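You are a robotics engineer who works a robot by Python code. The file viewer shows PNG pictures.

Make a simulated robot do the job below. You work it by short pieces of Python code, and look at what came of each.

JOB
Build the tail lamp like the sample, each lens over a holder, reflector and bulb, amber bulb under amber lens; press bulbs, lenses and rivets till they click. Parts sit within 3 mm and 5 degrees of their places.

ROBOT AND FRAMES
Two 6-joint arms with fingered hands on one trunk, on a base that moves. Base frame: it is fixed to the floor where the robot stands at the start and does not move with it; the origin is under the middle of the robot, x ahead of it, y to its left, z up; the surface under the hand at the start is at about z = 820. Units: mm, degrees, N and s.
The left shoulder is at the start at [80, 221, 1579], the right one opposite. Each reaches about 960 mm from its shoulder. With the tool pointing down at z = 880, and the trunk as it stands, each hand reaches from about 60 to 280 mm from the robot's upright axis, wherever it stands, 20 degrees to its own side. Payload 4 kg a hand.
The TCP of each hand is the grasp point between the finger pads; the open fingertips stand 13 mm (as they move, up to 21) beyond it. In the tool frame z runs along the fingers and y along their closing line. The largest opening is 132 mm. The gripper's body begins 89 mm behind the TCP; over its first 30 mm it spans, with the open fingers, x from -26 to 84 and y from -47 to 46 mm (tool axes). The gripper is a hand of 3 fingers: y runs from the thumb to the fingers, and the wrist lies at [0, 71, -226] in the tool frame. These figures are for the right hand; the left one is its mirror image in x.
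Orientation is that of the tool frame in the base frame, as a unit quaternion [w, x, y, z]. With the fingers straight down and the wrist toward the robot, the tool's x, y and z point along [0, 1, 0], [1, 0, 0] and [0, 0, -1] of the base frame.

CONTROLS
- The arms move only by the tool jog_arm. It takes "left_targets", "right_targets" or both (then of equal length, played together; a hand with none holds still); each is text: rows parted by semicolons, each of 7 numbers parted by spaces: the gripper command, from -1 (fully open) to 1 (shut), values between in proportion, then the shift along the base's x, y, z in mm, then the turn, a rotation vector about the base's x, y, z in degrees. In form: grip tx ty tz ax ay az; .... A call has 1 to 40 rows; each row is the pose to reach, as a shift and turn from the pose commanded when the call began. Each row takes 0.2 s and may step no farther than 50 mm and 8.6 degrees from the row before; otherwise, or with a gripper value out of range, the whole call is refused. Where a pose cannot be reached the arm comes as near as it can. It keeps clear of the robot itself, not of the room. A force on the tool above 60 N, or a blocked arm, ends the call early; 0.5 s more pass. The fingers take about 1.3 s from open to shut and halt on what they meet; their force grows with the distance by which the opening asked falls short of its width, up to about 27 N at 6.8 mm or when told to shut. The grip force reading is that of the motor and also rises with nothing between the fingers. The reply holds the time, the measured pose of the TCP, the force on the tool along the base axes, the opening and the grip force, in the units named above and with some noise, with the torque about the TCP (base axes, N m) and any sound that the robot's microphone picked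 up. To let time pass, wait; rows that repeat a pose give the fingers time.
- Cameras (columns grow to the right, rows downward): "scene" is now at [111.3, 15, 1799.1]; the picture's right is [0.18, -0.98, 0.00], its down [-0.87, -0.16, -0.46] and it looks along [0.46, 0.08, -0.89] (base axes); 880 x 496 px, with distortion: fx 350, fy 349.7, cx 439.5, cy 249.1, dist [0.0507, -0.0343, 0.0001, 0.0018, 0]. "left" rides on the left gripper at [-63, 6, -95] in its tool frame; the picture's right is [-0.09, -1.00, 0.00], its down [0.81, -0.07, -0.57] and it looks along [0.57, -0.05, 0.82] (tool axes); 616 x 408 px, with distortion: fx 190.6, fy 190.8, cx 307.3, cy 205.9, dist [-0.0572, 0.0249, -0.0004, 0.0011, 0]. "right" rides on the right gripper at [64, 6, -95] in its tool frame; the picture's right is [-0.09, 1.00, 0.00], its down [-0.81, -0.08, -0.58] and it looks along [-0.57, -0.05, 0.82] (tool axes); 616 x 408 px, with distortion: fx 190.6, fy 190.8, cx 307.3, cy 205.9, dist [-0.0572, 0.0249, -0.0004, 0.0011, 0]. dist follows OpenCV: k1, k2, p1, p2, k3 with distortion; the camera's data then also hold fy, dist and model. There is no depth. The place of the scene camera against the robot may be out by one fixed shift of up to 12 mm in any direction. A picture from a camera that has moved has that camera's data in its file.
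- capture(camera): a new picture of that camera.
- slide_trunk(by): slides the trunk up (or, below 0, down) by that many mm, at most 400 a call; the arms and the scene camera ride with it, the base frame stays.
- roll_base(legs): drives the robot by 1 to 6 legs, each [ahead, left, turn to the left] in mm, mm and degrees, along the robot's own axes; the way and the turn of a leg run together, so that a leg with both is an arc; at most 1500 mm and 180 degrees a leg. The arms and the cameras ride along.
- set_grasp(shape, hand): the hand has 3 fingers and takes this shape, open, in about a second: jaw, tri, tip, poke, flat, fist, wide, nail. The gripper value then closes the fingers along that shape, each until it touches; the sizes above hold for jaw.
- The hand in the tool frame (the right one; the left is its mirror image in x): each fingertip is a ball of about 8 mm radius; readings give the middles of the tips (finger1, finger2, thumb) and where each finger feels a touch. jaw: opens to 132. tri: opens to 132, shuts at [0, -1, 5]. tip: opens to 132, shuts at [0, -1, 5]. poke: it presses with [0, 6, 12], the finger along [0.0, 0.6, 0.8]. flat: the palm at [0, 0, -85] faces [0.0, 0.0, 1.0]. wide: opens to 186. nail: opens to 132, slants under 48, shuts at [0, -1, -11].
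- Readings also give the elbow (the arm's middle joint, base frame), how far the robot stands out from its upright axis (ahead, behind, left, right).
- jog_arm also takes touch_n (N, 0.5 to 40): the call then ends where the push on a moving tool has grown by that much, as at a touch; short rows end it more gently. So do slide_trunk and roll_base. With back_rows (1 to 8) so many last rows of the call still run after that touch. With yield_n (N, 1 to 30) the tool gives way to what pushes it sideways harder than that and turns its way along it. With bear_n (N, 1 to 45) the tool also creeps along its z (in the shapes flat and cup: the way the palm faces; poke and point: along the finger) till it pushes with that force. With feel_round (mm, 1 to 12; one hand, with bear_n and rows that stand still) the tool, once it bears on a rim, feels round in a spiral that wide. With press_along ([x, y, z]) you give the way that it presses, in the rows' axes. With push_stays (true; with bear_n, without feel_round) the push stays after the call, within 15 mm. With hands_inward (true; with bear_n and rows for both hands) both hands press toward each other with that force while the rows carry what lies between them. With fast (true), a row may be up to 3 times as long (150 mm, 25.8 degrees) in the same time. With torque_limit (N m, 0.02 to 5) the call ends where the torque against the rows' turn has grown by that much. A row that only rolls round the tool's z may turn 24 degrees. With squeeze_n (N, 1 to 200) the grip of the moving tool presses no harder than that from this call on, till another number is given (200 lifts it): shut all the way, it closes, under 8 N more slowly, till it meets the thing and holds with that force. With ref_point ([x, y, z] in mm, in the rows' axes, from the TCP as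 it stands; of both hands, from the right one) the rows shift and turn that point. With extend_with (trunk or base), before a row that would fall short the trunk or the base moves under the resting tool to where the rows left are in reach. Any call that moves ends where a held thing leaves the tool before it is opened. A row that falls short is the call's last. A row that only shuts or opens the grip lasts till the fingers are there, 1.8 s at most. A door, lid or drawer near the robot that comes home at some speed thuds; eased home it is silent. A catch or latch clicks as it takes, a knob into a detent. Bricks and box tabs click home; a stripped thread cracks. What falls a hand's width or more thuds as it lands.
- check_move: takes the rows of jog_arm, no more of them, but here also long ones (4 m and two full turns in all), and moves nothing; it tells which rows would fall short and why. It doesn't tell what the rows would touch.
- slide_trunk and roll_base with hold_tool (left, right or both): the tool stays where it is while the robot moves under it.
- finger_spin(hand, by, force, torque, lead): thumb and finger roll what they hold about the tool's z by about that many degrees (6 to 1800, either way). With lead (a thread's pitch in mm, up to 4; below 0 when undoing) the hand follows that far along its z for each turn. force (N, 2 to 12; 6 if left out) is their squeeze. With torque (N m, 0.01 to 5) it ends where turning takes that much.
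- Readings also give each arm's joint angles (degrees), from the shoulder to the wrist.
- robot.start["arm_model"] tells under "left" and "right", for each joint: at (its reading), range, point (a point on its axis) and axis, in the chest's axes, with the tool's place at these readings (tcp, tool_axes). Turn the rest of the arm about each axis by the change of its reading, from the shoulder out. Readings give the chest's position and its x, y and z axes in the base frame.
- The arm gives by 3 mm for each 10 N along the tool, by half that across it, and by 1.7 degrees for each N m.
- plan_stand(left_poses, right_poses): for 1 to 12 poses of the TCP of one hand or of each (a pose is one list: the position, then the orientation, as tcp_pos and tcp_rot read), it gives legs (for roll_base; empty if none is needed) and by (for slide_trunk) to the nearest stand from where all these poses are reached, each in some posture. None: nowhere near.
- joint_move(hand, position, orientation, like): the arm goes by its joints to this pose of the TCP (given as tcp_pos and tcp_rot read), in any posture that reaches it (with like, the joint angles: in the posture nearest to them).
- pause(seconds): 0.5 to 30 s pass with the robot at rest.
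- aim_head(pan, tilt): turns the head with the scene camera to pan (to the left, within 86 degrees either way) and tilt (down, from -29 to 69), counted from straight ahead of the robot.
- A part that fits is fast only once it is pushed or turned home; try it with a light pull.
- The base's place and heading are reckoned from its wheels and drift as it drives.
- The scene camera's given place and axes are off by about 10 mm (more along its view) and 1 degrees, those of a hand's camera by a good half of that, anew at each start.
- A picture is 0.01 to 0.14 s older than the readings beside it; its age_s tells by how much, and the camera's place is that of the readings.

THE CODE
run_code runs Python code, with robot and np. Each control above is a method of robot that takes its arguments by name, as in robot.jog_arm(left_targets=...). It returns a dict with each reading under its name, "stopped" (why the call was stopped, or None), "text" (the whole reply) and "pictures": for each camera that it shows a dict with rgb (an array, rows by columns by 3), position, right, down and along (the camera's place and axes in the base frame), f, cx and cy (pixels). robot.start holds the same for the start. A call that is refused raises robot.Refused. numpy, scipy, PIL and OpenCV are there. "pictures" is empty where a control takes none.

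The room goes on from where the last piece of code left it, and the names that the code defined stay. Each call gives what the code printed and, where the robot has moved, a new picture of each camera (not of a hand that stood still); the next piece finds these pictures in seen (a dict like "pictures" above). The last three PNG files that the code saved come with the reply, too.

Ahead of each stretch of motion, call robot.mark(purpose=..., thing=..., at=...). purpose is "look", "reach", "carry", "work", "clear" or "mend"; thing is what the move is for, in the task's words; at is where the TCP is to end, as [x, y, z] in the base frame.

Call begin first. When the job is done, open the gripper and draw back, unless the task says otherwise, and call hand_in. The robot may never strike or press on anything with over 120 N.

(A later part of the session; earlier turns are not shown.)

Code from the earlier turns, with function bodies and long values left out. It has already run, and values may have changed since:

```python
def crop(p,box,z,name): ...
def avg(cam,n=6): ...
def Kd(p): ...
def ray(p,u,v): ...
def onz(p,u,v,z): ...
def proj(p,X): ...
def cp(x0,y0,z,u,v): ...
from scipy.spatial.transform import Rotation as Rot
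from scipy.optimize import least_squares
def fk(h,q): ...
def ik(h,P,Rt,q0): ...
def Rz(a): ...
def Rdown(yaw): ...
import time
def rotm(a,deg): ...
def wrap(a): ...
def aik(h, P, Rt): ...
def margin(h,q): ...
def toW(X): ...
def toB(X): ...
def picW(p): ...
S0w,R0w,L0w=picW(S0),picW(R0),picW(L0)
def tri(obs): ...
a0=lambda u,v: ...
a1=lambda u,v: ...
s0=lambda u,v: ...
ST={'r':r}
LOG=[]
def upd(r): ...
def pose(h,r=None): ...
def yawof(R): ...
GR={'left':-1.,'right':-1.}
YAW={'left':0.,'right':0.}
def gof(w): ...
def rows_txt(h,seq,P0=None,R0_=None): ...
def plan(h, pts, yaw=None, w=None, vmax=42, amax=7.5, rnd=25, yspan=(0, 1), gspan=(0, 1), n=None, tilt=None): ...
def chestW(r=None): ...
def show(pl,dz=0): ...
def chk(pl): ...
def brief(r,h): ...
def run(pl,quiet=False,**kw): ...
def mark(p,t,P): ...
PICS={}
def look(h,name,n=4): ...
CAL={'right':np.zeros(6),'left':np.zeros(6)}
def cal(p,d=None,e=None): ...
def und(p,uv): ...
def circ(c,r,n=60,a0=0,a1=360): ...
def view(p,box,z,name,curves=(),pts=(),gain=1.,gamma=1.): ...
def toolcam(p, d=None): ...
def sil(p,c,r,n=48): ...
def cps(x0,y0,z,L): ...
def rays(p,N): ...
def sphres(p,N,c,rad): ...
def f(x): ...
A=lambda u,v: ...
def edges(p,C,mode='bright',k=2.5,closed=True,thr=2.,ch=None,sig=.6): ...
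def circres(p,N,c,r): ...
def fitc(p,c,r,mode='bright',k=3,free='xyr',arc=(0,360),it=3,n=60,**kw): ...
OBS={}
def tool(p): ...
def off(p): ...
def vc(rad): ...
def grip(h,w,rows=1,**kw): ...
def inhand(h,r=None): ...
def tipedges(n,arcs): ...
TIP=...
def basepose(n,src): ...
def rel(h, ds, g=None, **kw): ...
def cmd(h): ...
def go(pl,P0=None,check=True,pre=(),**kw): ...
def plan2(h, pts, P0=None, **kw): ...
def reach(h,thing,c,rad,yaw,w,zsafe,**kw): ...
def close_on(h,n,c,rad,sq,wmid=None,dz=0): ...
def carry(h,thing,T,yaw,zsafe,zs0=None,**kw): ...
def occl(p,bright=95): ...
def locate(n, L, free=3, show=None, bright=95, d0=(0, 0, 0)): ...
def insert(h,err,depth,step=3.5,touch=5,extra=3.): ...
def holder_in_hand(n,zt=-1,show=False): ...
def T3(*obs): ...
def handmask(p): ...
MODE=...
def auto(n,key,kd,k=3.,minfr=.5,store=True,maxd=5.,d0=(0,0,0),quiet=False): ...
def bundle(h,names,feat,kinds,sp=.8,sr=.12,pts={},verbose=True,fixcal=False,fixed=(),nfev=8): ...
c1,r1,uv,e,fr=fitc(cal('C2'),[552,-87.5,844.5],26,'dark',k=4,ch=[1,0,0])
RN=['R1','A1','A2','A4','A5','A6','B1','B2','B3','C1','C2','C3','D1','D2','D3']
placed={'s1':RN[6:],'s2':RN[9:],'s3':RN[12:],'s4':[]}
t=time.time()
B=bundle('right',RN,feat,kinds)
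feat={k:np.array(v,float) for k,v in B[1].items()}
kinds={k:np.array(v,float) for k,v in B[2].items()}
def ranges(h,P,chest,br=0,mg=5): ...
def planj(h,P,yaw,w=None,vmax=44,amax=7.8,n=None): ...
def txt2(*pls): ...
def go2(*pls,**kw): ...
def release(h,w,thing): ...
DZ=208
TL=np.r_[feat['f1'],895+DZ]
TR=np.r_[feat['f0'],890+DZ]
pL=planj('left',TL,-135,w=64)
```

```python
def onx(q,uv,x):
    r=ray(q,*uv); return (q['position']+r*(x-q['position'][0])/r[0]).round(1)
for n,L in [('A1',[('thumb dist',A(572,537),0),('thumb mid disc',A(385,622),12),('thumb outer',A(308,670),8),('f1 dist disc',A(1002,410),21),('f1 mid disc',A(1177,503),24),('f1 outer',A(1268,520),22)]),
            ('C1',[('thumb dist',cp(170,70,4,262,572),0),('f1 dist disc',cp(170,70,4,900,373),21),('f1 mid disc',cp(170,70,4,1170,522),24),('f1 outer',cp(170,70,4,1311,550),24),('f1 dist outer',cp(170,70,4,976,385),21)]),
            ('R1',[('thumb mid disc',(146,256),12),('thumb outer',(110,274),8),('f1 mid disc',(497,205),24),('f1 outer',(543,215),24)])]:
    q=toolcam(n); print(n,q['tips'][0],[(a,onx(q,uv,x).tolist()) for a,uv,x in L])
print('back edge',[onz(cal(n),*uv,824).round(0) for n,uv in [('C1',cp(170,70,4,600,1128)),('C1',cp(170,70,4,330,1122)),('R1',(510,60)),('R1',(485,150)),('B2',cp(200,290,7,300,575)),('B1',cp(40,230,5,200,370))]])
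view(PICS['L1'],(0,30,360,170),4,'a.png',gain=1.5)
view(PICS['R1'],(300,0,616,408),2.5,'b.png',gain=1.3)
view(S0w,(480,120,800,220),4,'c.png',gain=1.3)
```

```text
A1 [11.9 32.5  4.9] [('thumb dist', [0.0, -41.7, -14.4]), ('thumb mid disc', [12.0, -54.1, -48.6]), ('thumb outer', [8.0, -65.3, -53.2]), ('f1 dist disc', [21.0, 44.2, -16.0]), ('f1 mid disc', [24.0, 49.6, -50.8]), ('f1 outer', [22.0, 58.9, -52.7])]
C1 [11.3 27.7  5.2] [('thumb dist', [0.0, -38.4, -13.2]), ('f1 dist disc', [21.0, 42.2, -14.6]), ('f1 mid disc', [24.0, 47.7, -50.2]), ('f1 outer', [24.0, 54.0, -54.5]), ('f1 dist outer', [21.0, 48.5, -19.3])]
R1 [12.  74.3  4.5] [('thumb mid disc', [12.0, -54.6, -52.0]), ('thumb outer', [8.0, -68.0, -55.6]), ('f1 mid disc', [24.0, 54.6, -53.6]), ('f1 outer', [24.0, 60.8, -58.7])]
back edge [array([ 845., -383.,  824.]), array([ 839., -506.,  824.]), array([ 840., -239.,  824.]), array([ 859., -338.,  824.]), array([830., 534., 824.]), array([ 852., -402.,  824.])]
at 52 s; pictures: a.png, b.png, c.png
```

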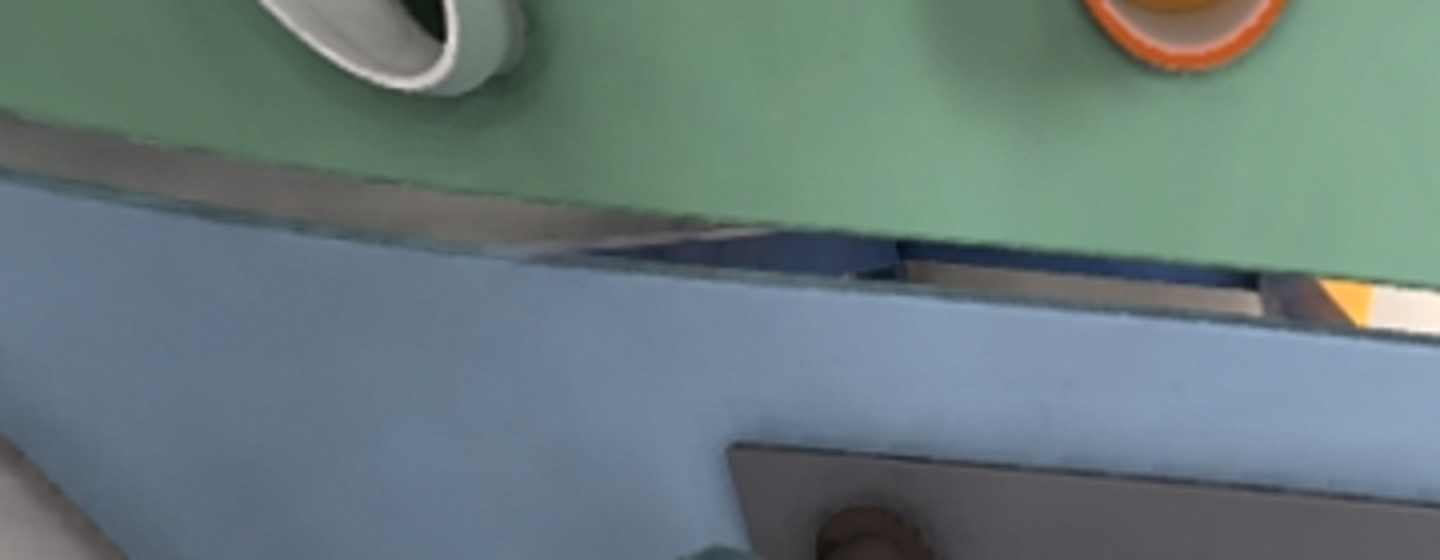

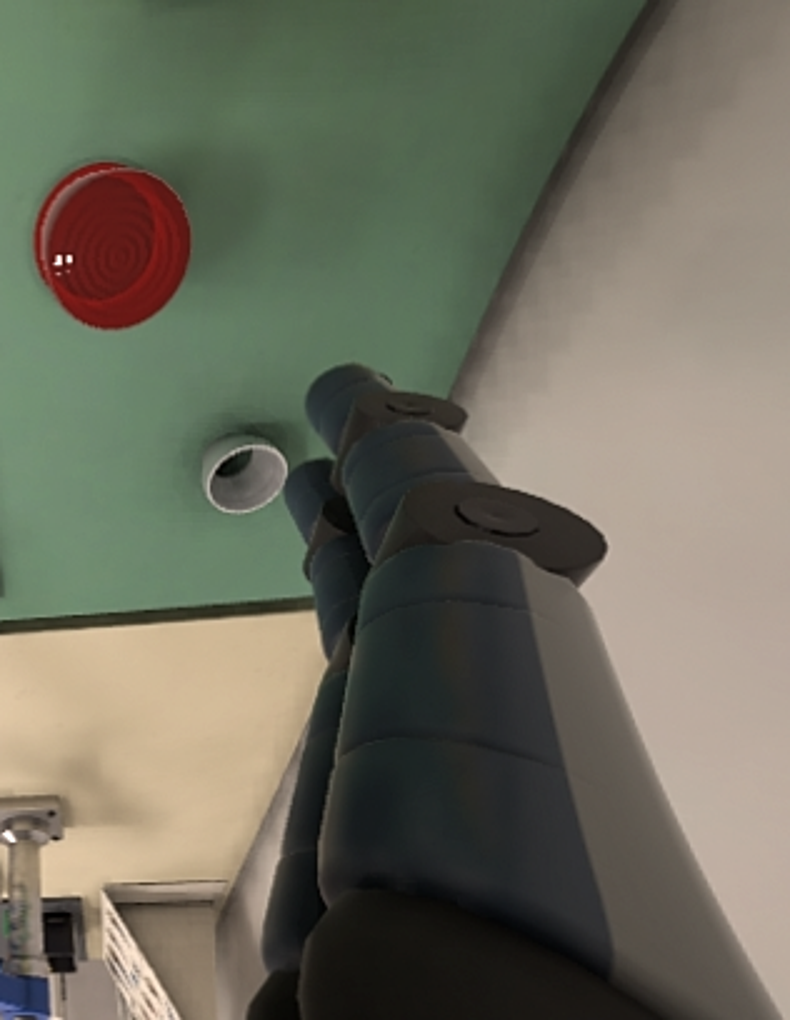

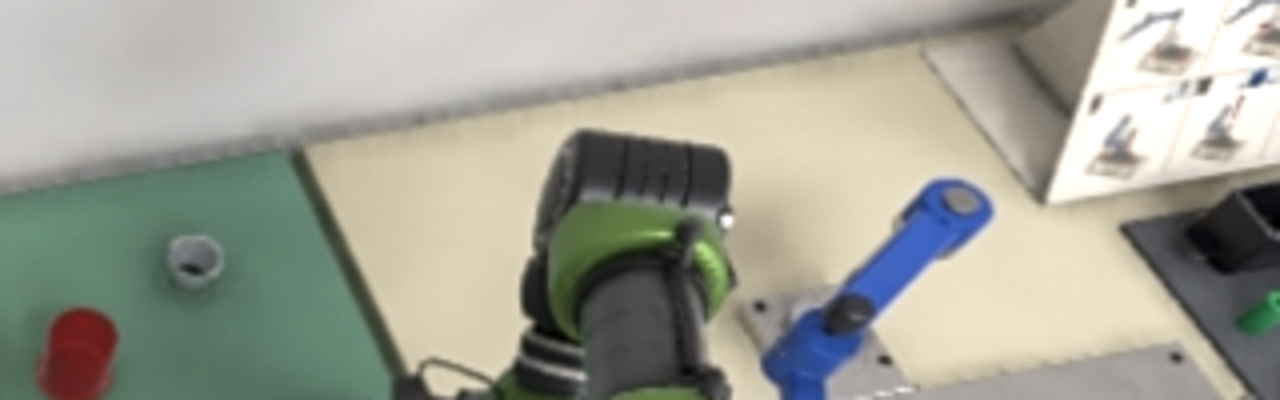

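```python
print('wall foot',[onz(cal('L1'),*cp(0,30,4,u,v),0).round() for u,v in [(680,236),(600,246),(740,230)]])
release('right',36,'holder')
P0=cmd('right')
pR=plan2('right',[P0+[0,0,70],TR],P0=P0,yaw=125,w=64,n=20,yspan=(.1,1),gspan=(.15,.9))
pL=planj('left',TL,-135,w=64,n=20)
mark('reach','reflector',TR)
r=go2(pR,pL)
p=look('left','E0'); look('right','E0r'); crop(p,(0,0,616,408),2.5,'a.png')
```

```text
wall foot [array([1118.,  647.,    0.]), array([1221.,  667.,    0.]), array([1041.,  634.,    0.])]
right t 53.4 P [387.3 -89.2 868.2] yaw 145.0 z [-0.003  0.003 -1.   ] F [-0.1  0.6 -0.5] w 36.0 gf 0.2 q [-34.2, -9.6, 0.0, 87.6, -40.4, -67.6, -98.0] chest 1578.7
  > left_mean force: [0.17, 0.09, -0.04]
  > right_mean force: [0.07, 0.28, 0.91]
  > right joints allow a turn about the tool's z of: [100.0, -50.0]
right t 58.7 P [ 740.3 -381.9 1098.1] yaw 124.9 z [ 0.002  0.002 -1.   ] F [-0.5 -0.4 -0.5] w 62.6 gf 0.0 q [9.6, 42.0, 0.0, 54.3, -29.4, -68.4, -130.1] chest 1578.8
  > left joints allow a turn about the tool's z of: [30.0, -60.0]
  > right joints allow a turn about the tool's z of: [40.0, -30.0]
left t 58.7 P [ 599.8  284.  1103.4] yaw -135.0 z [ 0.  0. -1.] F [-0.8  0.5 -1. ] w 63.8 gf 0.0 q [1.5, 15.6, 0.0, 98.1, -26.4, -83.0, -140.7] chest 1578.8
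  > left joints allow a turn about the tool's z of: [30.0, -60.0]
  > right joints allow a turn about the tool's z of: [40.0, -30.0]
at 59 s; pictures: scene, right, left, a.png
```

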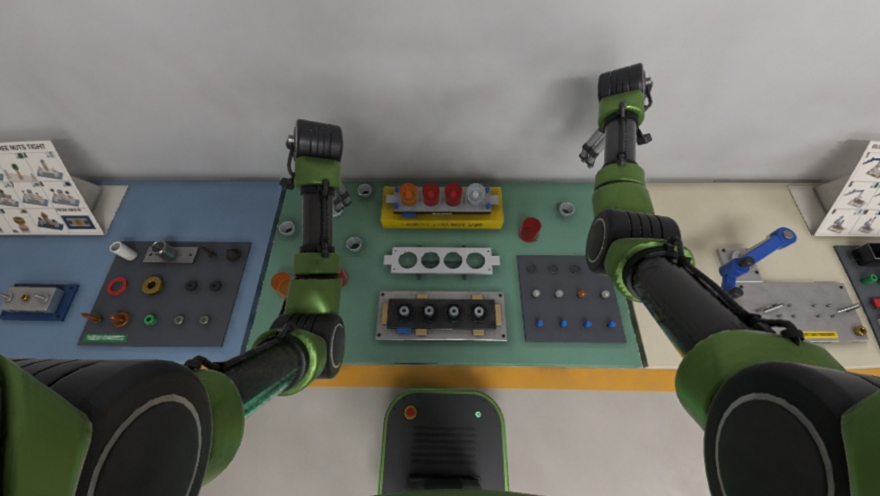

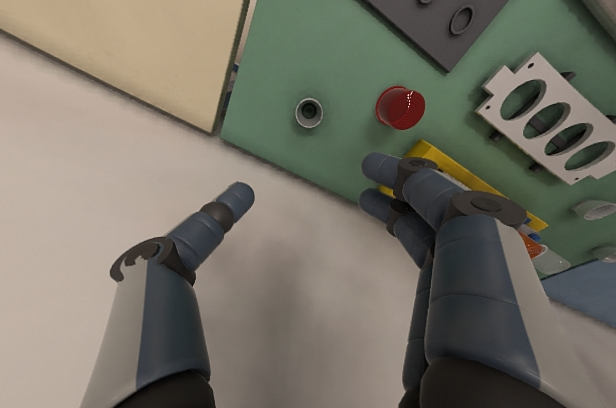

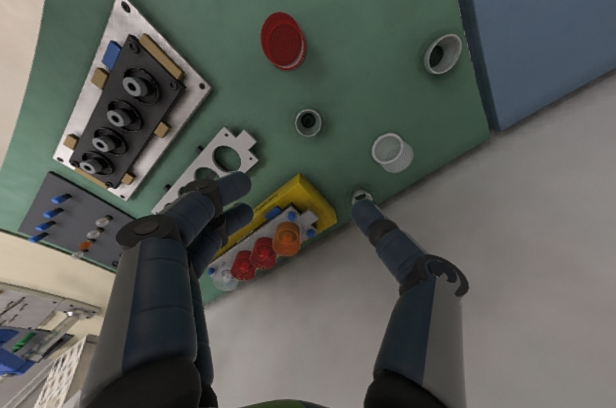

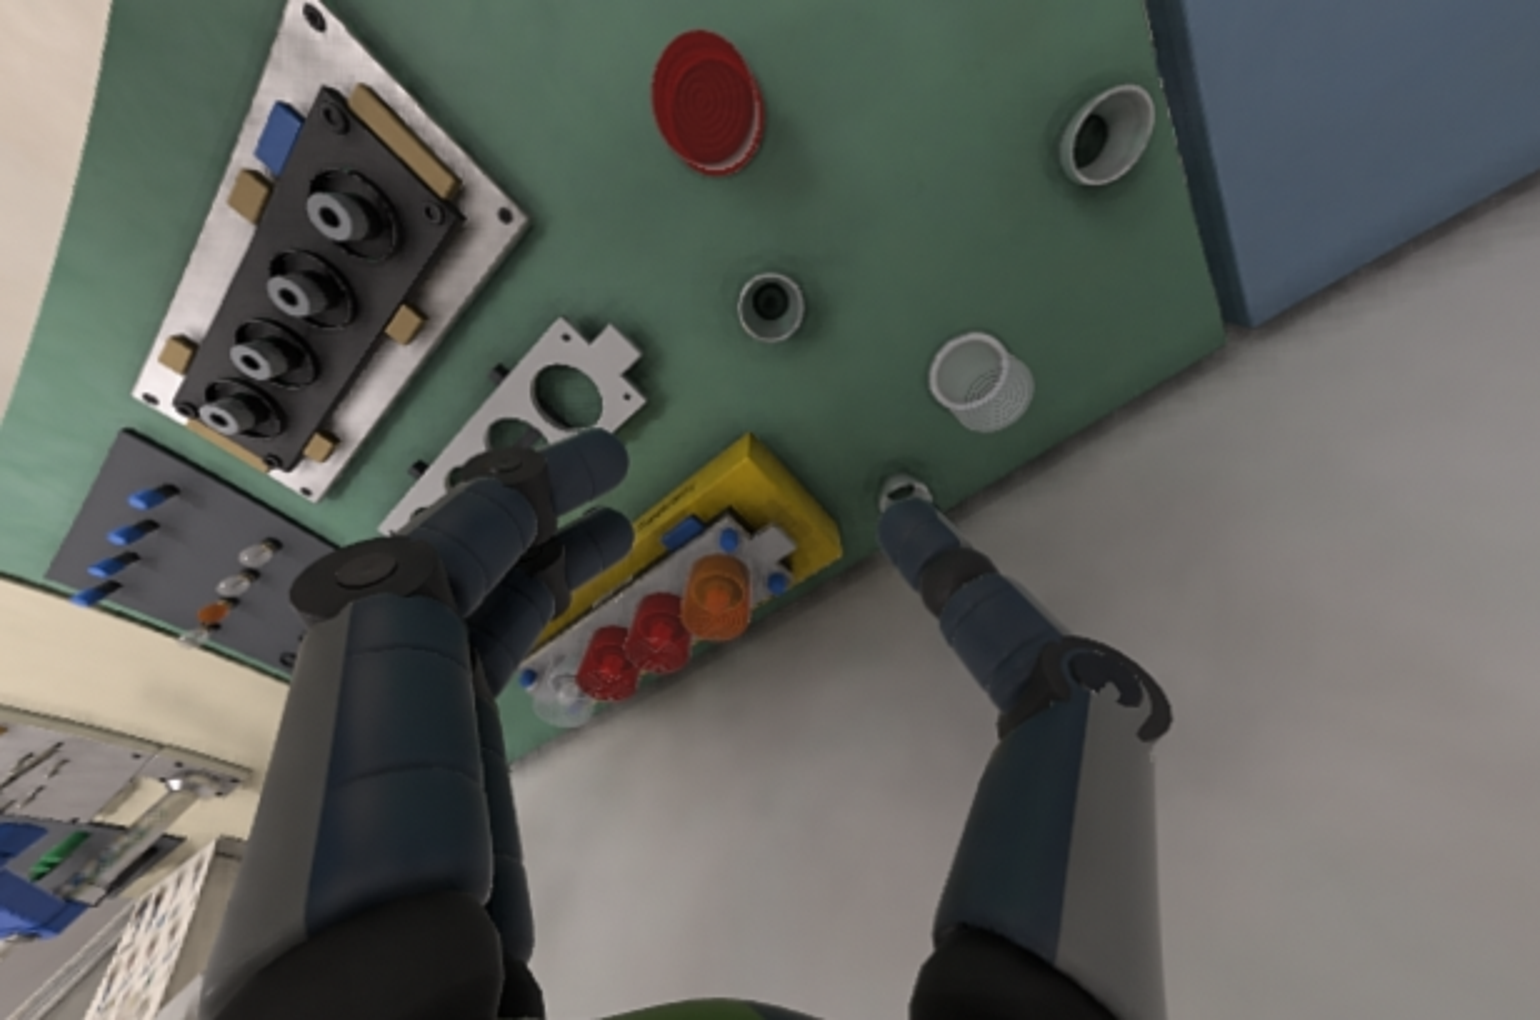

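```python
# first guess from fingertips and a few known marks
Lt=[('E0',0,np.array([A(600,429),A(618,440),A(628,463),A(622,483)])),('E0',1,np.array([A(607,507),A(625,514),A(633,532),A(627,553)])),('E0',2,np.array([A(915,498),A(893,503),A(880,520),A(878,535)])),
    ('L0',0,cps(130,145,4,[(200,87),(235,95),(258,118),(265,145),(257,172)])),('L0',1,cps(130,145,4,[(250,217),(280,228),(295,252),(293,280)])),('L0',2,cps(130,145,4,[(1180,250),(1150,237),(1110,240),(1085,262),(1079,290)]))]
LtN=[(n,i,und(PICS[n],uv)) for n,i,uv in Lt]
KP=[(np.r_[feat['s1'],871.65],A(328,215)),(np.r_[feat['s2'],871.65],A(287,296)),(np.r_[feat['s3'],871.65],A(250,360)),(np.r_[feat['s4'],871.65],A(218,416)),(np.r_[feat['k3'],844.2],A(566,337)),(np.r_[feat['k4'],844.2],A(627,397)),(np.r_[feat['f1'],848.8],A(771,307))]
def f(x): 
    q=cal('E0',x); return np.concatenate([sphres(toolcam(n,x),N,PICS[n]['tips'][i],7.95)*.6 for n,i,N in LtN]+[proj(q,X)[0]-uv for X,uv in KP]+[x[3:6]/.6*.5])
o=least_squares(f,np.zeros(6)); print(o.x.round(2),np.std(o.fun).round(2),o.fun[-17:].round(1))
CAL['left']=o.x.copy()
q=cal('E0')
for k,uv,z in [('f2',A(1108,134),848.8),('f3',A(905,500),848.8),('lc',A(969,371),826),('l1',A(706,104),879)]: print(k,onz(q,*uv,z).round(1))
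print('edge',onz(q,*A(1222,345),824).round(),onz(q,*A(900,530),824).round())
print('wall foot',[onz(cal('L1'),*cp(0,30,4,u,v),0).round() for u,v in [(680,236),(600,246),(740,230)]])
view(cal('E0r'),(200,0,340,160),7,'a.png',gain=1.6)
print('f0',onz(cal('E0r'),309,113,848.8))
```

```text
[ 5.09 -7.12 -5.34 -0.85 -0.39 -0.72] 0.55 [-0.5  0.1 -0.4 -0.6  0.5  0.3  1.3  0.5 -1.1 -0.2 -0.7 -0.4 -1.5  0.7
 -0.7 -0.3 -0.6]
f2 [648.9 497.5 848.8]
f3 [798.7 276.  848.8]
lc [739.3 374.4 826. ]
l1 [496. 327. 879.]
edge [845. 538. 824.] [845. 250. 824.]
wall foot [array([1131.,  661.,    0.]), array([1236.,  682.,    0.]), array([1054.,  647.,    0.])]
f0 [ 737.81808305 -380.66245688  848.8       ]
at 59 s; pictures: a.png
```

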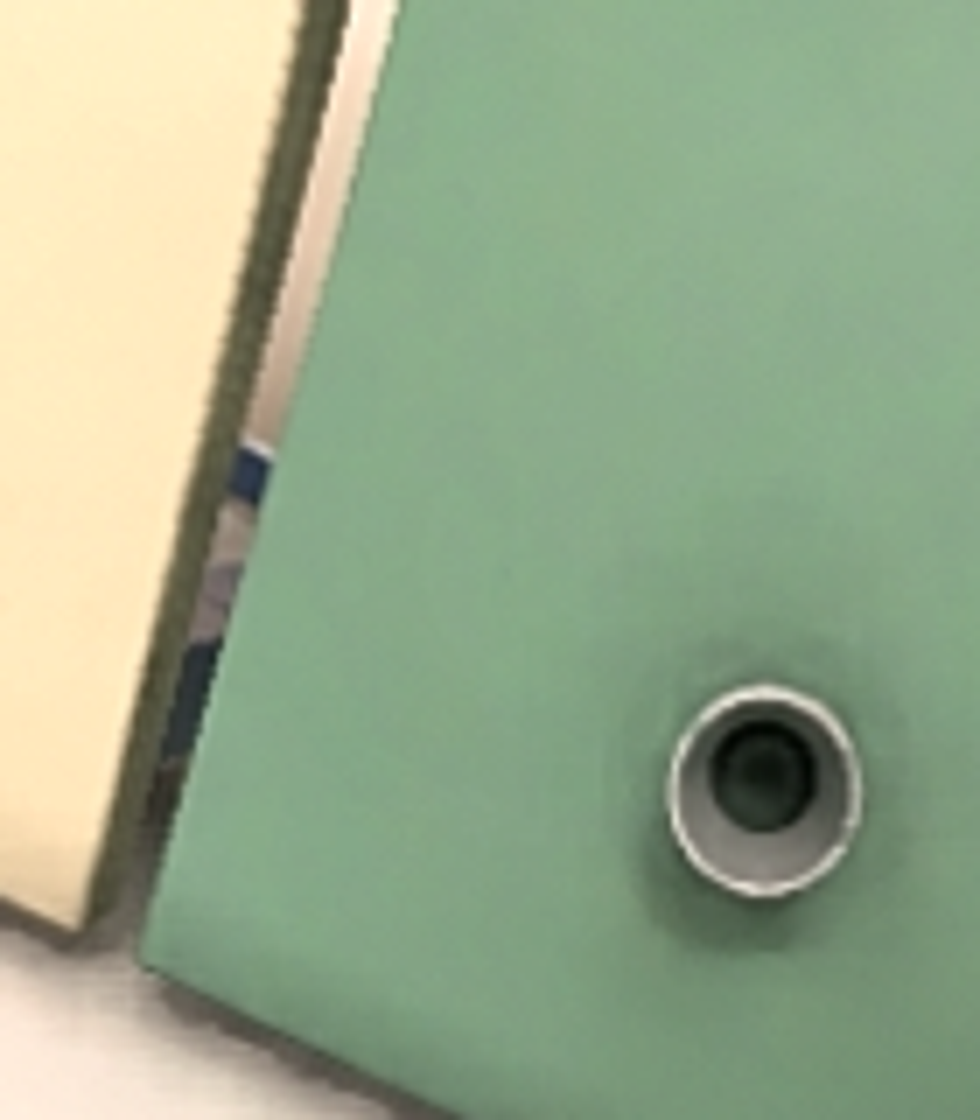

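```python
q=cal('E0r'); print([onz(q,*cp(200,0,7,u,v),0).round() for u,v in [(258,445),(240,500),(228,565),(215,600),(205,642)]], onz(q,*cp(200,0,7,140,962),824).round())
c1,r1,uv,e,fr=fitc(q,[738,-380.3,848.8],21.1,'ridge',k=2,ch=[1,0,0]); print(c1,r1,e,fr)
for z in (824,830): print(fitc(q,[*c1[:2],z],13,'dark',k=2,ch=[1,0,0])[:2])
mark('reach','reflector',TR-[0,0,DZ])
r=upd(robot.slide_trunk(by=-DZ)); brief(r,'left'); brief(r,'right')
look('left','E1'); look('right','E1r'); print(cmd('left'),cmd('right'))
```

```text
[array([ 827., -754.,    0.]), array([ 865., -756.,    0.]), array([ 910., -752.,    0.]), array([ 937., -754.,    0.]), array([ 968., -753.,    0.])] [ 860. -509.  824.]
[ 737.92446285 -380.9969632   848.8       ] 21.6052434545624 0.09 1.0
(array([ 738.26350539, -381.22135419,  824.        ]), np.float64(13.389541275140608))
(array([ 737.46343779, -381.65524006,  830.        ]), np.float64(13.189486551539938))
left t 61.9 P [597.9 283.8 894.1] yaw -135.0 z [ 0.  0. -1.] F [-0.7 -0.3  0.3] w 63.8 gf 0.1 q [1.4, 15.7, 0.0, 98.0, -26.5, -83.1, -140.6] chest 1370.3
right t 61.9 P [ 739.9 -380.6  891.2] yaw 124.9 z [ 0.002  0.002 -1.   ] F [0.6 0.5 0.9] w 62.6 gf 0.0 q [9.6, 42.1, 0.0, 54.1, -29.4, -68.4, -130.1] chest 1370.3
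[598.18855514 283.01502992 894.83333333] [ 739.49369665 -380.05182205  890.29000879]
at 62 s; pictures: scene, right, left
```

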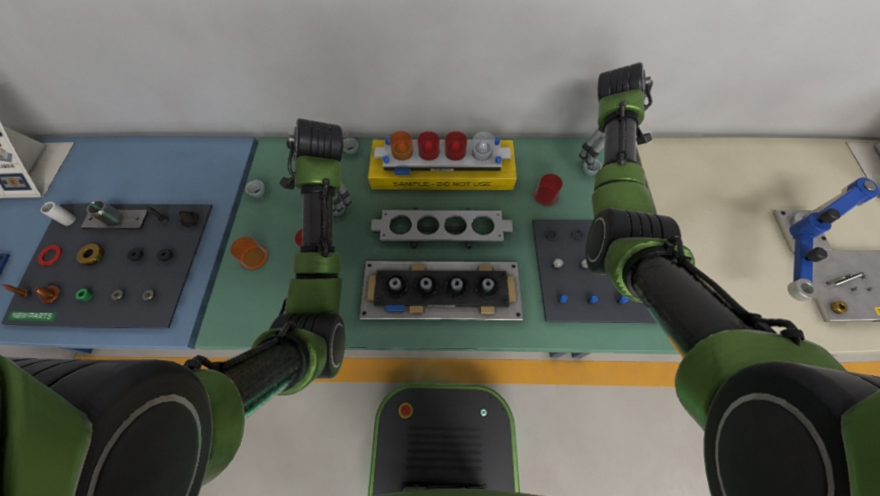

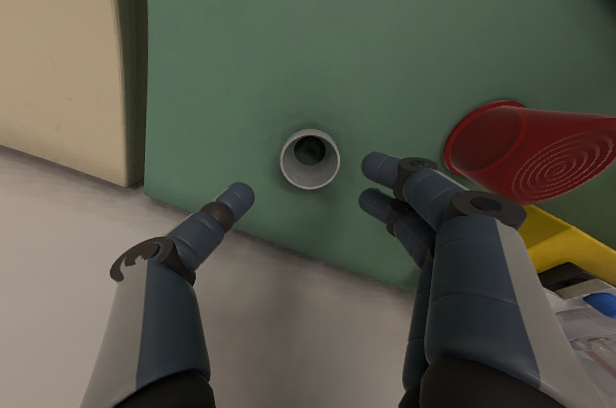

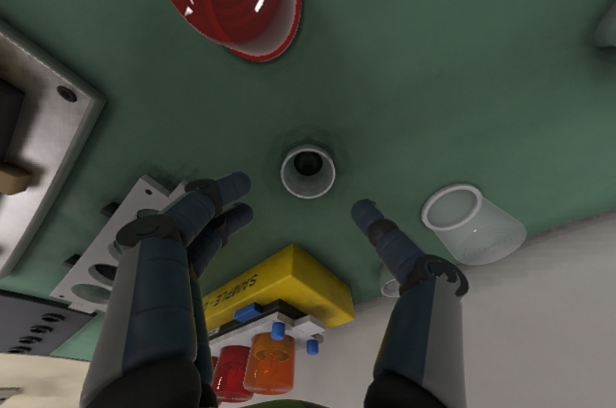

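```python
TIP=[t for t in TIP if PICS[t[0]]['h']=='right']+tipedges('E1',{0:(-30,80),1:(-30,80),2:(90,200)})+tipedges('E0',{0:(-30,60),1:(-30,60),2:(150,200)})+tipedges('L0',{0:(-10,100),1:(-10,90),2:(60,170)})
feat.update(f2=np.array([649,497.5]),f3=np.array([798.7,276]),lc=np.array([739.3,374.4]),l1=np.array([496,327.]))
for n in ['E0','E1','L1','E0r','E1r']:
    for k in ['s1','s2','s3','s4']:
        auto(n,k,'hs',minfr=.7)
    for k in ['f0','f1','f2','f3']: auto(n,k,'ft',k=3,minfr=.5,maxd=8)
    for k in ['z1','z2','z3','z4']: auto(n,k,'bz',minfr=.6)
    for k in ['k1','k2','k3','k4']: auto(n,k,'bh',minfr=.85)
    for k in ['o1','o2','o3','o4']: auto(n,k,'bo',minfr=.85)
print()
B=bundle('left',['E0','E1','L1'],feat,kinds,fixed=[k for k in list(feat)+list(kinds) if k not in('f1','f2','f3','o3')])
CAL['left']=B[0].copy(); feat=dict(B[1])
for n,k in [('E1','f1'),('E1r','f0')]:
    q=cal(n); c1,r1,uv,e,fr=fitc(q,np.r_[feat[k],848.8],21.4,'ridge',k=3,ch=[1,0,0]); print(n,c1.round(2),r1,e,fr)
    P,R=tool(n); print(P,cmd(PICS[n]['h']))
    view(q,(265,110,355,210),10,n+'.png',[circ(c1,r1),circ([*c1[:2],824],13.3),circ([*c1[:2],830],13.3)],gain=1.6)
```

```text
E0 s1 hs [1.2 0.3] 1.0 | E0 s2 hs [ 1.4 -0.5] 1.0 | E0 s3 hs [ 0.1 -2. ] 1.0 | E0 s4 hs [-0.7 -3.3] 0.92 | E0 f1 ft [0.8 1.3] 1.0 | E0 f2 ft [ 1.5 -0.1] 1.0 | E0 z1 bz [ 1.1 -0.1] 0.88 | E0 k3 bh [1.6 1. ] 1.0 | E0 k4 bh [1.  0.7] 1.0 | E0 o1 bo [0.6 4.4] 0.88 | E0 o3 bo [2.2 0.7] 0.98 | E0 o4 bo [ 1.1 -0.6] 1.0 | E1 f1 ft [-1.5  4.8] 0.65 | E0r f0 ft [-0.1 -1. ] 1.0 | E0r f1 ft [-2.8  0.7] 0.52 | E0r z1 bz [ 3.8 -0.8] 0.81 | E0r z2 bz [ 3.3 -0.7] 0.96 | E0r z3 bz [ 3.2 -0.5] 0.9 | E0r z4 bz [ 2.9 -0.3] 0.94 | E0r k1 bh [ 3.  -0.4] 1.0 | E0r k2 bh [ 2.8 -0.5] 1.0 | E0r k4 bh [ 3.7 -0.5] 1.0 | 
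cost 54.2 cal [ 4.78 -6.68 -4.74 -0.71 -0.3  -0.66  8.01] rms [0.69, 0.26, 0.74]
{'f1': [598.6, 284.4], 'f2': [649.2, 497.3], 'o3': [355.5, 153.2]}
{}
{'E0': [-0.6, -0.33, 0.09, -0.03, 0.11, 0.02], 'E1': [0.54, -1.44, 0.02, -0.57, -0.03, -0.04], 'L1': [0.0, 0.0, 0.0, 0.0, 0.0, 0.0]}
E1 [598.04 287.12 848.8 ] 21.396372684484156 0.14 1.0
[596.36652422 283.61875135 895.31064542] [598.18855514 283.01502992 894.83333333]
E1r [ 737.12 -379.2   848.8 ] 21.702781408664546 0.1 1.0
[ 739.90518781 -380.48896506  890.79120257] [ 739.49369665 -380.05182205  890.29000879]
at 62 s; pictures: scene, E1.png, E1r.png
```

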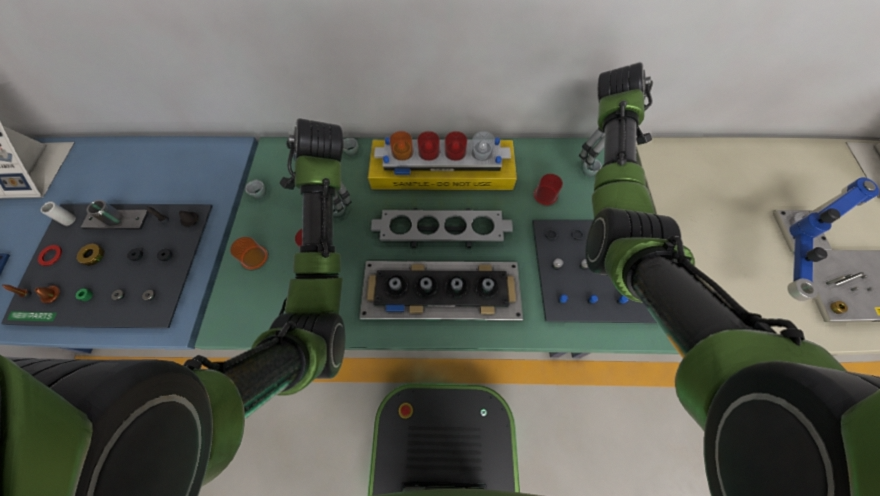

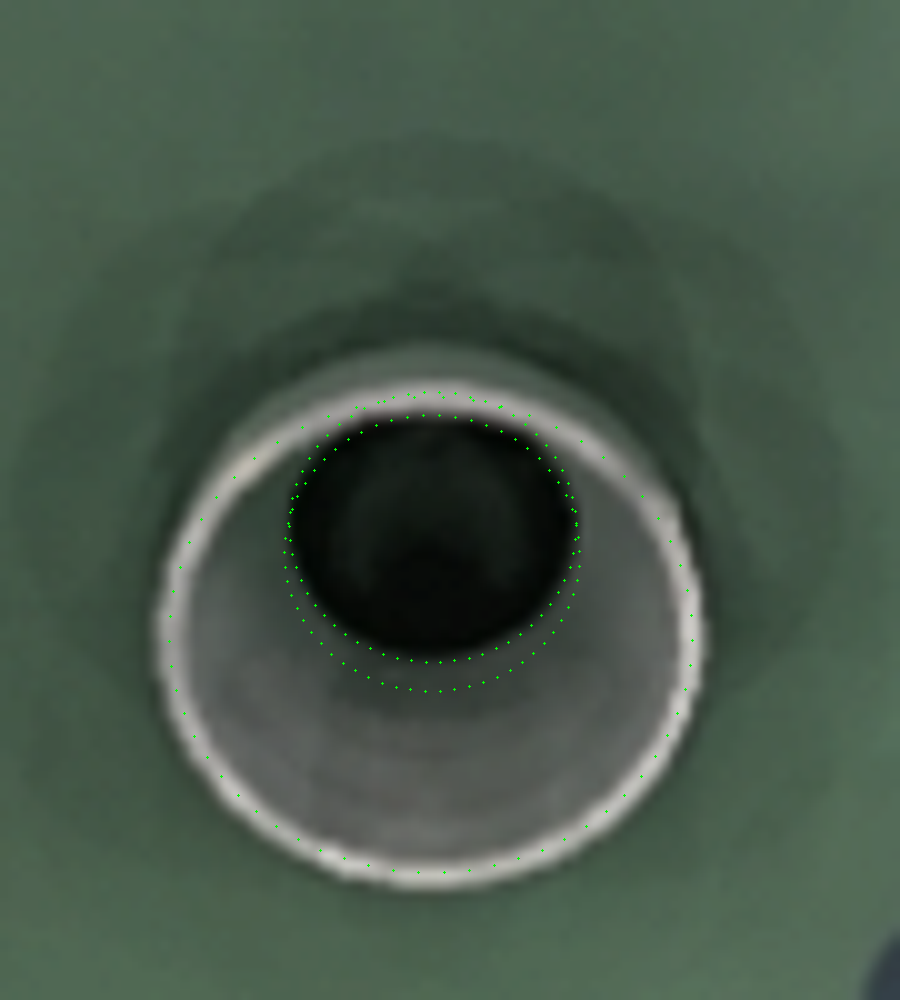

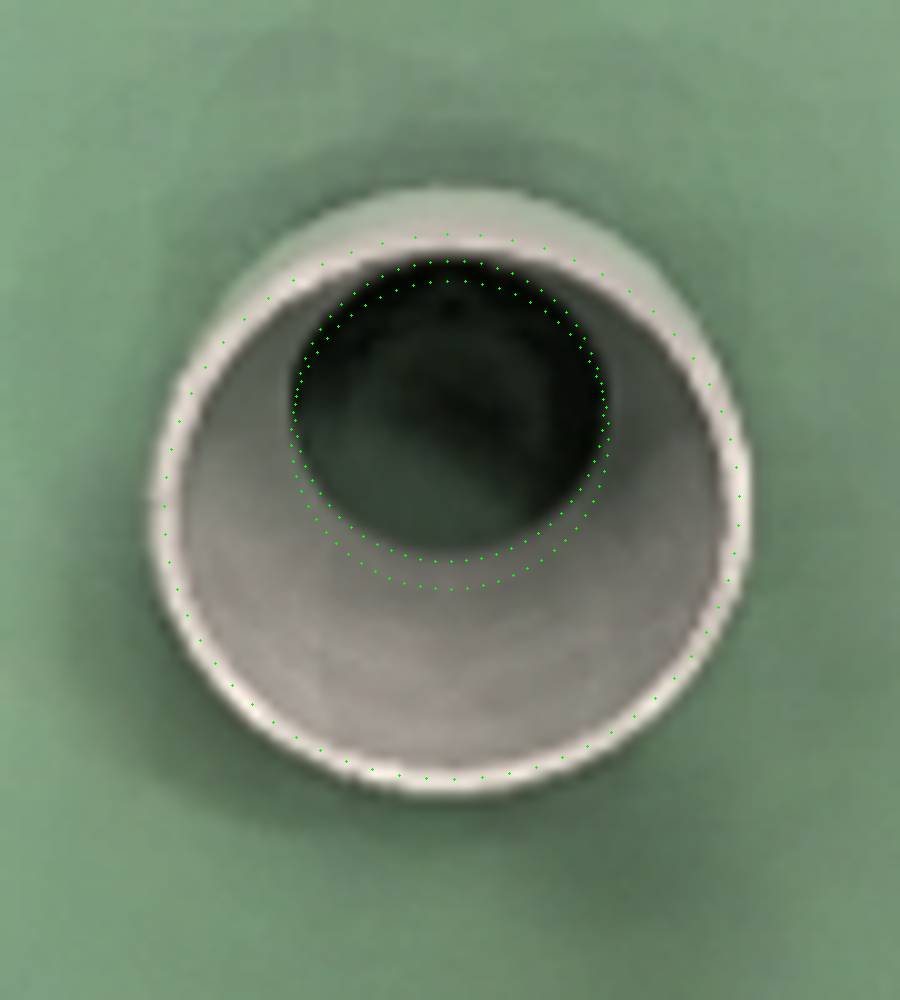

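```python
MODE['fo']=('bright',[1,0,0]); MODE['fi']=('dark',[1,0,0]); MODE['fb']=('dark',[1,0,0])
def refl(n,c,store=None,free='xy',q=None):
    q=q or cal(n)
    c1,r1,uv,e,fr=fitc(q,c,21.4,'ridge',k=4,ch=[1,0,0],free='xy',sig=1.3)
    c2,r2,uv2,e2,fr2=fitc(q,c1,20.6,'dark',k=1.5,ch=[1,0,0],free='xyr')
    if store: OBS[n,store,'ft']=uv; OBS[n,store,'fi']=uv2
    print(n,c1.round(2),e,fr,'inner',c2.round(2),round(r2,2),e2,fr2); return c2
for n,k in [('E1','f1'),('E0','f1'),('E0','f2'),('E1r','f0'),('E0r','f0'),('R1','f0'),('B1','f0'),('D1','f0')]: refl(n,np.r_[feat[k],848.8]+([-1,2,0] if n=='E1' else 0),k)
kinds['fi']=np.array([848.8,20.6])
q=cal('E1'); c1,r1,uv,e,fr=fitc(q,onz(q,149,191.5,844.2),2.95,'dark',k=2,free='xy'); print(c1,e,fr); OBS['E1','k3','bh']=uv
B=bundle('right',RN+['E0r','E1r'],feat,kinds,verbose=False); CAL['right']=B[0].copy(); feat=dict(B[1]); kinds=dict(B[2]); print(CAL['right'].round(2),feat['f0'],kinds['ft'],kinds['fi'],B[3]['E1r'].round(2))
B=bundle('left',['E0','E1'],feat,kinds,fixed=[k for k in list(feat)+list(kinds) if k not in('f1','f2','f3','o3')])
CAL['left']=B[0].copy(); feat=dict(B[1])
```

```text
E1 [597.87 287.17 848.8 ] 0.22 1.0 inner [598.1  287.13 848.8 ] 20.34 0.1 1.0
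E0 [599.79 284.38 848.8 ] 0.23 1.0 inner [600.14 284.82 848.8 ] 19.69 0.12 1.0
E0 [649.92 497.51 848.8 ] 0.23 1.0 inner [651.14 498.37 848.8 ] 19.81 0.1 0.92
E1r [ 736.6  -379.45  848.8 ] 0.14 1.0 inner [ 737.22 -379.18  848.8 ] 20.75 0.12 1.0
E0r [ 737.23 -381.14  848.8 ] 0.2 1.0 inner [ 738.13 -381.05  848.8 ] 20.1 0.07 1.0
R1 [ 735.57 -379.23  848.8 ] 0.28 0.98 inner [ 736.67 -379.48  848.8 ] 20.1 0.11 0.98
B1 [ 740.18 -380.51  848.8 ] 0.19 0.83 inner [ 741.37 -380.37  848.8 ] 20.38 0.14 0.85
D1 [ 738.61 -380.45  848.8 ] 0.24 0.72 inner [ 738.57 -380.06  848.8 ] 20.08 0.2 0.82
[518.62114249 159.53400397 844.2       ] 0.06 1.0
[ 1.49  4.85  4.12  0.01 -0.51  0.36] [ 737.0661289  -380.12861785] [848.91854045  21.23000682] [849.42740883  20.34770485] [ 0.53 -0.24 -0.58 -0.12 -0.   -0.04]
cost 59.6 cal [ 4.81 -6.29 -4.88 -0.54 -0.27 -0.75  8.  ] rms [0.66, 0.27, 0.63]
{'f1': [598.5, 284.7], 'f2': [649.1, 498.0], 'o3': [355.6, 153.4]}
{}
{'E0': [-0.64, -0.24, 0.37, -0.04, 0.01, -0.03], 'E1': [0.45, -1.74, 0.27, -0.33, -0.02, 0.02]}
at 62 s; pictures: none, as the robot has not moved
```

```python
pls=[]; CC={}
for n,k in [('E1','f1'),('E1r','f0')]:
    h=PICS[n]['h']; c=refl(n,np.r_[feat[k],849]+[-.5,1.5,0]); CC[h]=c; P,R=tool(n); P0=cmd(h)
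    d=c+[0,0,-1]-R@[0,vc(21.5),0]-P; print(h,d)
    pls.append(plan2(h,[P0+d*[1,1,.5],P0+d],P0=P0,n=5,rnd=10))
mark('reach','reflector',pls[1]['seq'][-1][1])
r=go2(*pls)
for n,h in [('E2','left'),('E2r','right')]:
    look(h,n); c=refl(n,CC[h]); P,R=tool(n); print(h,P.round(1),R.T@(c-P)); CC[h]=c
```

```text
E1 [597.72 287.37 849.  ] 0.21 1.0 inner [597.96 287.33 849.  ] 20.32 0.1 1.0
left [  2.17769564   4.29757538 -47.30923355]
E1r [ 736.5  -379.53  849.  ] 0.15 1.0 inner [ 737.07 -379.28  849.  ] 20.71 0.12 1.0
right [ -2.3689129    0.53186435 -42.79078667]
left t 64.3 P [602.  287.4 849.3] yaw -135.0 z [ 0.  0. -1.] F [ 0.2  0.8 -0.4] w 63.8 gf 0.1 q [1.9, 14.4, 0.0, 91.7, -26.9, -76.1, -137.6] chest 1370.2
  > left joints allow a turn about the tool's z of: [30.0, -70.0]
  > right joints allow a turn about the tool's z of: [30.0, -30.0]
right t 64.3 P [ 737.8 -379.8  847.8] yaw 124.9 z [ 0.002  0.002 -1.   ] F [-0.7  0.8  0.4] w 62.6 gf 0.1 q [9.5, 42.3, 0.0, 46.8, -31.1, -62.3, -126.0] chest 1370.2
  > left joints allow a turn about the tool's z of: [30.0, -70.0]
  > right joints allow a turn about the tool's z of: [30.0, -30.0]
E2 [597.93 289.49 849.  ] 0.25 1.0 inner [598.07 289.34 849.  ] 20.48 0.1 1.0
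left [599.7 289.2 848.5] [-1.2818524   1.06578923 -0.4653016 ]
E2r [ 738.08 -379.57  849.  ] 0.2 0.63 inner [ 738.9  -379.17  849.  ] 20.91 0.13 1.0
right [ 738.8 -379.6  848.4] [-0.33917422  0.27370991 -0.64193132]
at 64 s; pictures: scene, right, left
```

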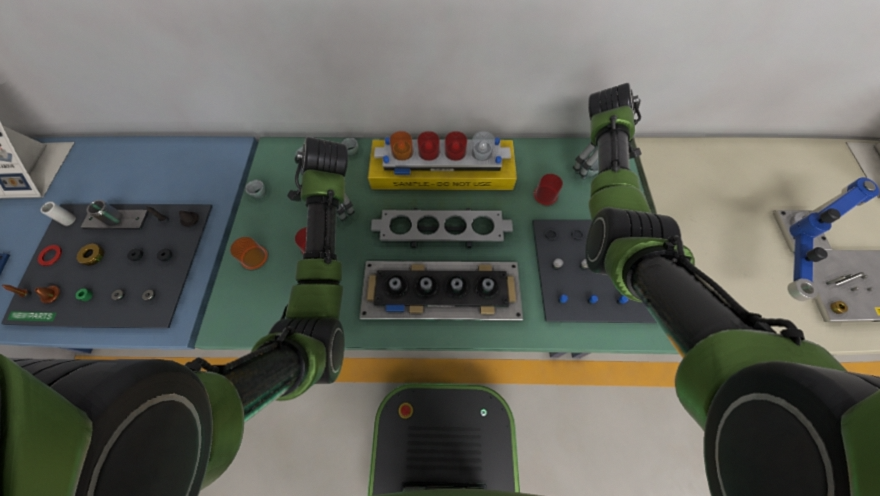

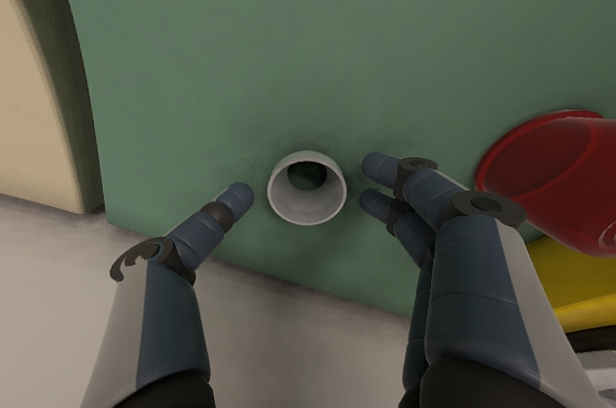

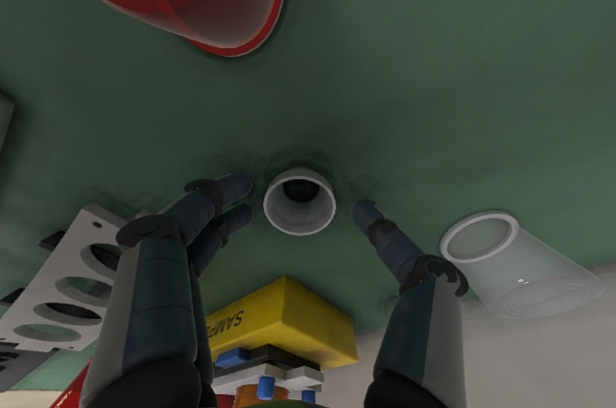

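```python
def hold(h,g,d=(0,0,0),n=1):
    P0=np.zeros(3); R=pose(h)[1]; gs=g if isinstance(g,list) else [g]*n
    return dict(h=h,seq=[(gg,np.array(d,float),R) for gg in gs],yaw=YAW[h],g=gs[-1],P0=P0)
r=go2(hold('left',1.),hold('right',1.),squeeze_n=11)
P0=cmd('right'); T=np.r_[feat['s4']+[-.5,1],903]-Rdown(148)@[0,1,0]
pR=plan2('right',[[P0[0],P0[1],935],[T[0],T[1],915],T],P0=P0,yaw=148,yspan=(.08,.9))
P0=cmd('left'); pL=plan2('left',[P0+[0,0,45],[540,225,915]],P0=P0,n=len(pR['seq']),yaw=-145)
print([q[1].round().tolist() for q in pR['seq']])
mark('carry','reflector',T); r=go2(pR,pL)
look('right','F1'); look('left','F1l')
```

```text
left t 65.9 P [602.2 287.4 849.1] yaw -135.0 z [ 0.  0. -1.] F [-0.5  0.2 -0.1] w 38.0 gf 11.1 q [1.9, 14.4, 0.0, 91.7, -26.9, -76.1, -137.6] chest 1370.2
  > left_mean force: [-0.16, 0.01, 0.02]
  > left_touch: [[-10.1, 21.0, 4.9], [9.9, 19.8, 5.4], [-1.7, -21.6, 4.2]]
  > right_mean force: [0.04, -0.07, 0.31]
  > right_touch: [[10.7, 21.6, 5.1], [-9.9, 21.1, 5.6], [0.6, -20.9, 3.7]]
  > left joints allow a turn about the tool's z of: [30.0, -70.0]
  > right joints allow a turn about the tool's z of: [30.0, -30.0]
right t 65.9 P [ 738.2 -379.4  847.8] yaw 124.9 z [ 0.002  0.002 -1.   ] F [ 0.9 -1.3 -0.7] w 38.6 gf 11.1 q [9.5, 42.3, 0.0, 46.8, -31.2, -62.3, -126.0] chest 1370.2
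  > left_mean force: [-0.16, 0.01, 0.02]
  > left_touch: [[-10.1, 21.0, 4.9], [9.9, 19.8, 5.4], [-1.7, -21.6, 4.2]]
  > right_mean force: [0.04, -0.07, 0.31]
  > right_touch: [[10.7, 21.6, 5.1], [-9.9, 21.1, 5.6], [0.6, -20.9, 3.7]]
  > left joints allow a turn about the tool's z of: [30.0, -70.0]
  > right joints allow a turn about the tool's z of: [30.0, -30.0]
[[737.0, -380.0, 864.0], [737.0, -380.0, 897.0], [726.0, -370.0, 931.0], [695.0, -344.0, 933.0], [663.0, -318.0, 931.0], [632.0, -292.0, 929.0], [601.0, -266.0, 927.0], [569.0, -240.0, 925.0], [538.0, -213.0, 924.0], [507.0, -187.0, 922.0], [476.0, -161.0, 920.0], [444.0, -135.0, 918.0], [413.0, -109.0, 916.0], [392.0, -92.0, 913.0], [388.0, -88.0, 903.0]]
right t 70.1 P [385.5 -88.5 901.6] yaw 148.2 z [-0.004 -0.001 -1.   ] F [-0.8  0.4 -0.3] w 38.6 gf 10.8 q [-34.7, -8.6, 0.0, 127.8, -36.7, -98.9, -125.8] chest 1370.5
  > left_touch: [[-10.1, 21.6, 4.6], [8.9, 20.8, 5.3], [-0.9, -20.4, 3.7]]
  > right_touch: [[10.1, 21.7, 4.8], [-10.3, 21.4, 5.0], [0.5, -21.0, 4.3]]
  > left joints allow a turn about the tool's z of: [20.0, -50.0]
  > right joints allow a turn about the tool's z of: [20.0, -40.0]
left t 70.1 P [540.3 225.8 913.4] yaw -144.7 z [-0.002  0.001 -1.   ] F [ 0.4 -0.2  0.1] w 38.0 gf 12.0 q [-5.3, 7.6, 0.0, 112.0, -24.8, -87.4, -145.6] chest 1370.5
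  > left_touch: [[-10.1, 21.6, 4.6], [8.9, 20.8, 5.3], [-0.9, -20.4, 3.7]]
  > right_touch: [[10.1, 21.7, 4.8], [-10.3, 21.4, 5.0], [0.5, -21.0, 4.3]]
  > left joints allow a turn about the tool's z of: [20.0, -50.0]
  > right joints allow a turn about the tool's z of: [20.0, -40.0]
at 70 s; pictures: scene, right, left
```

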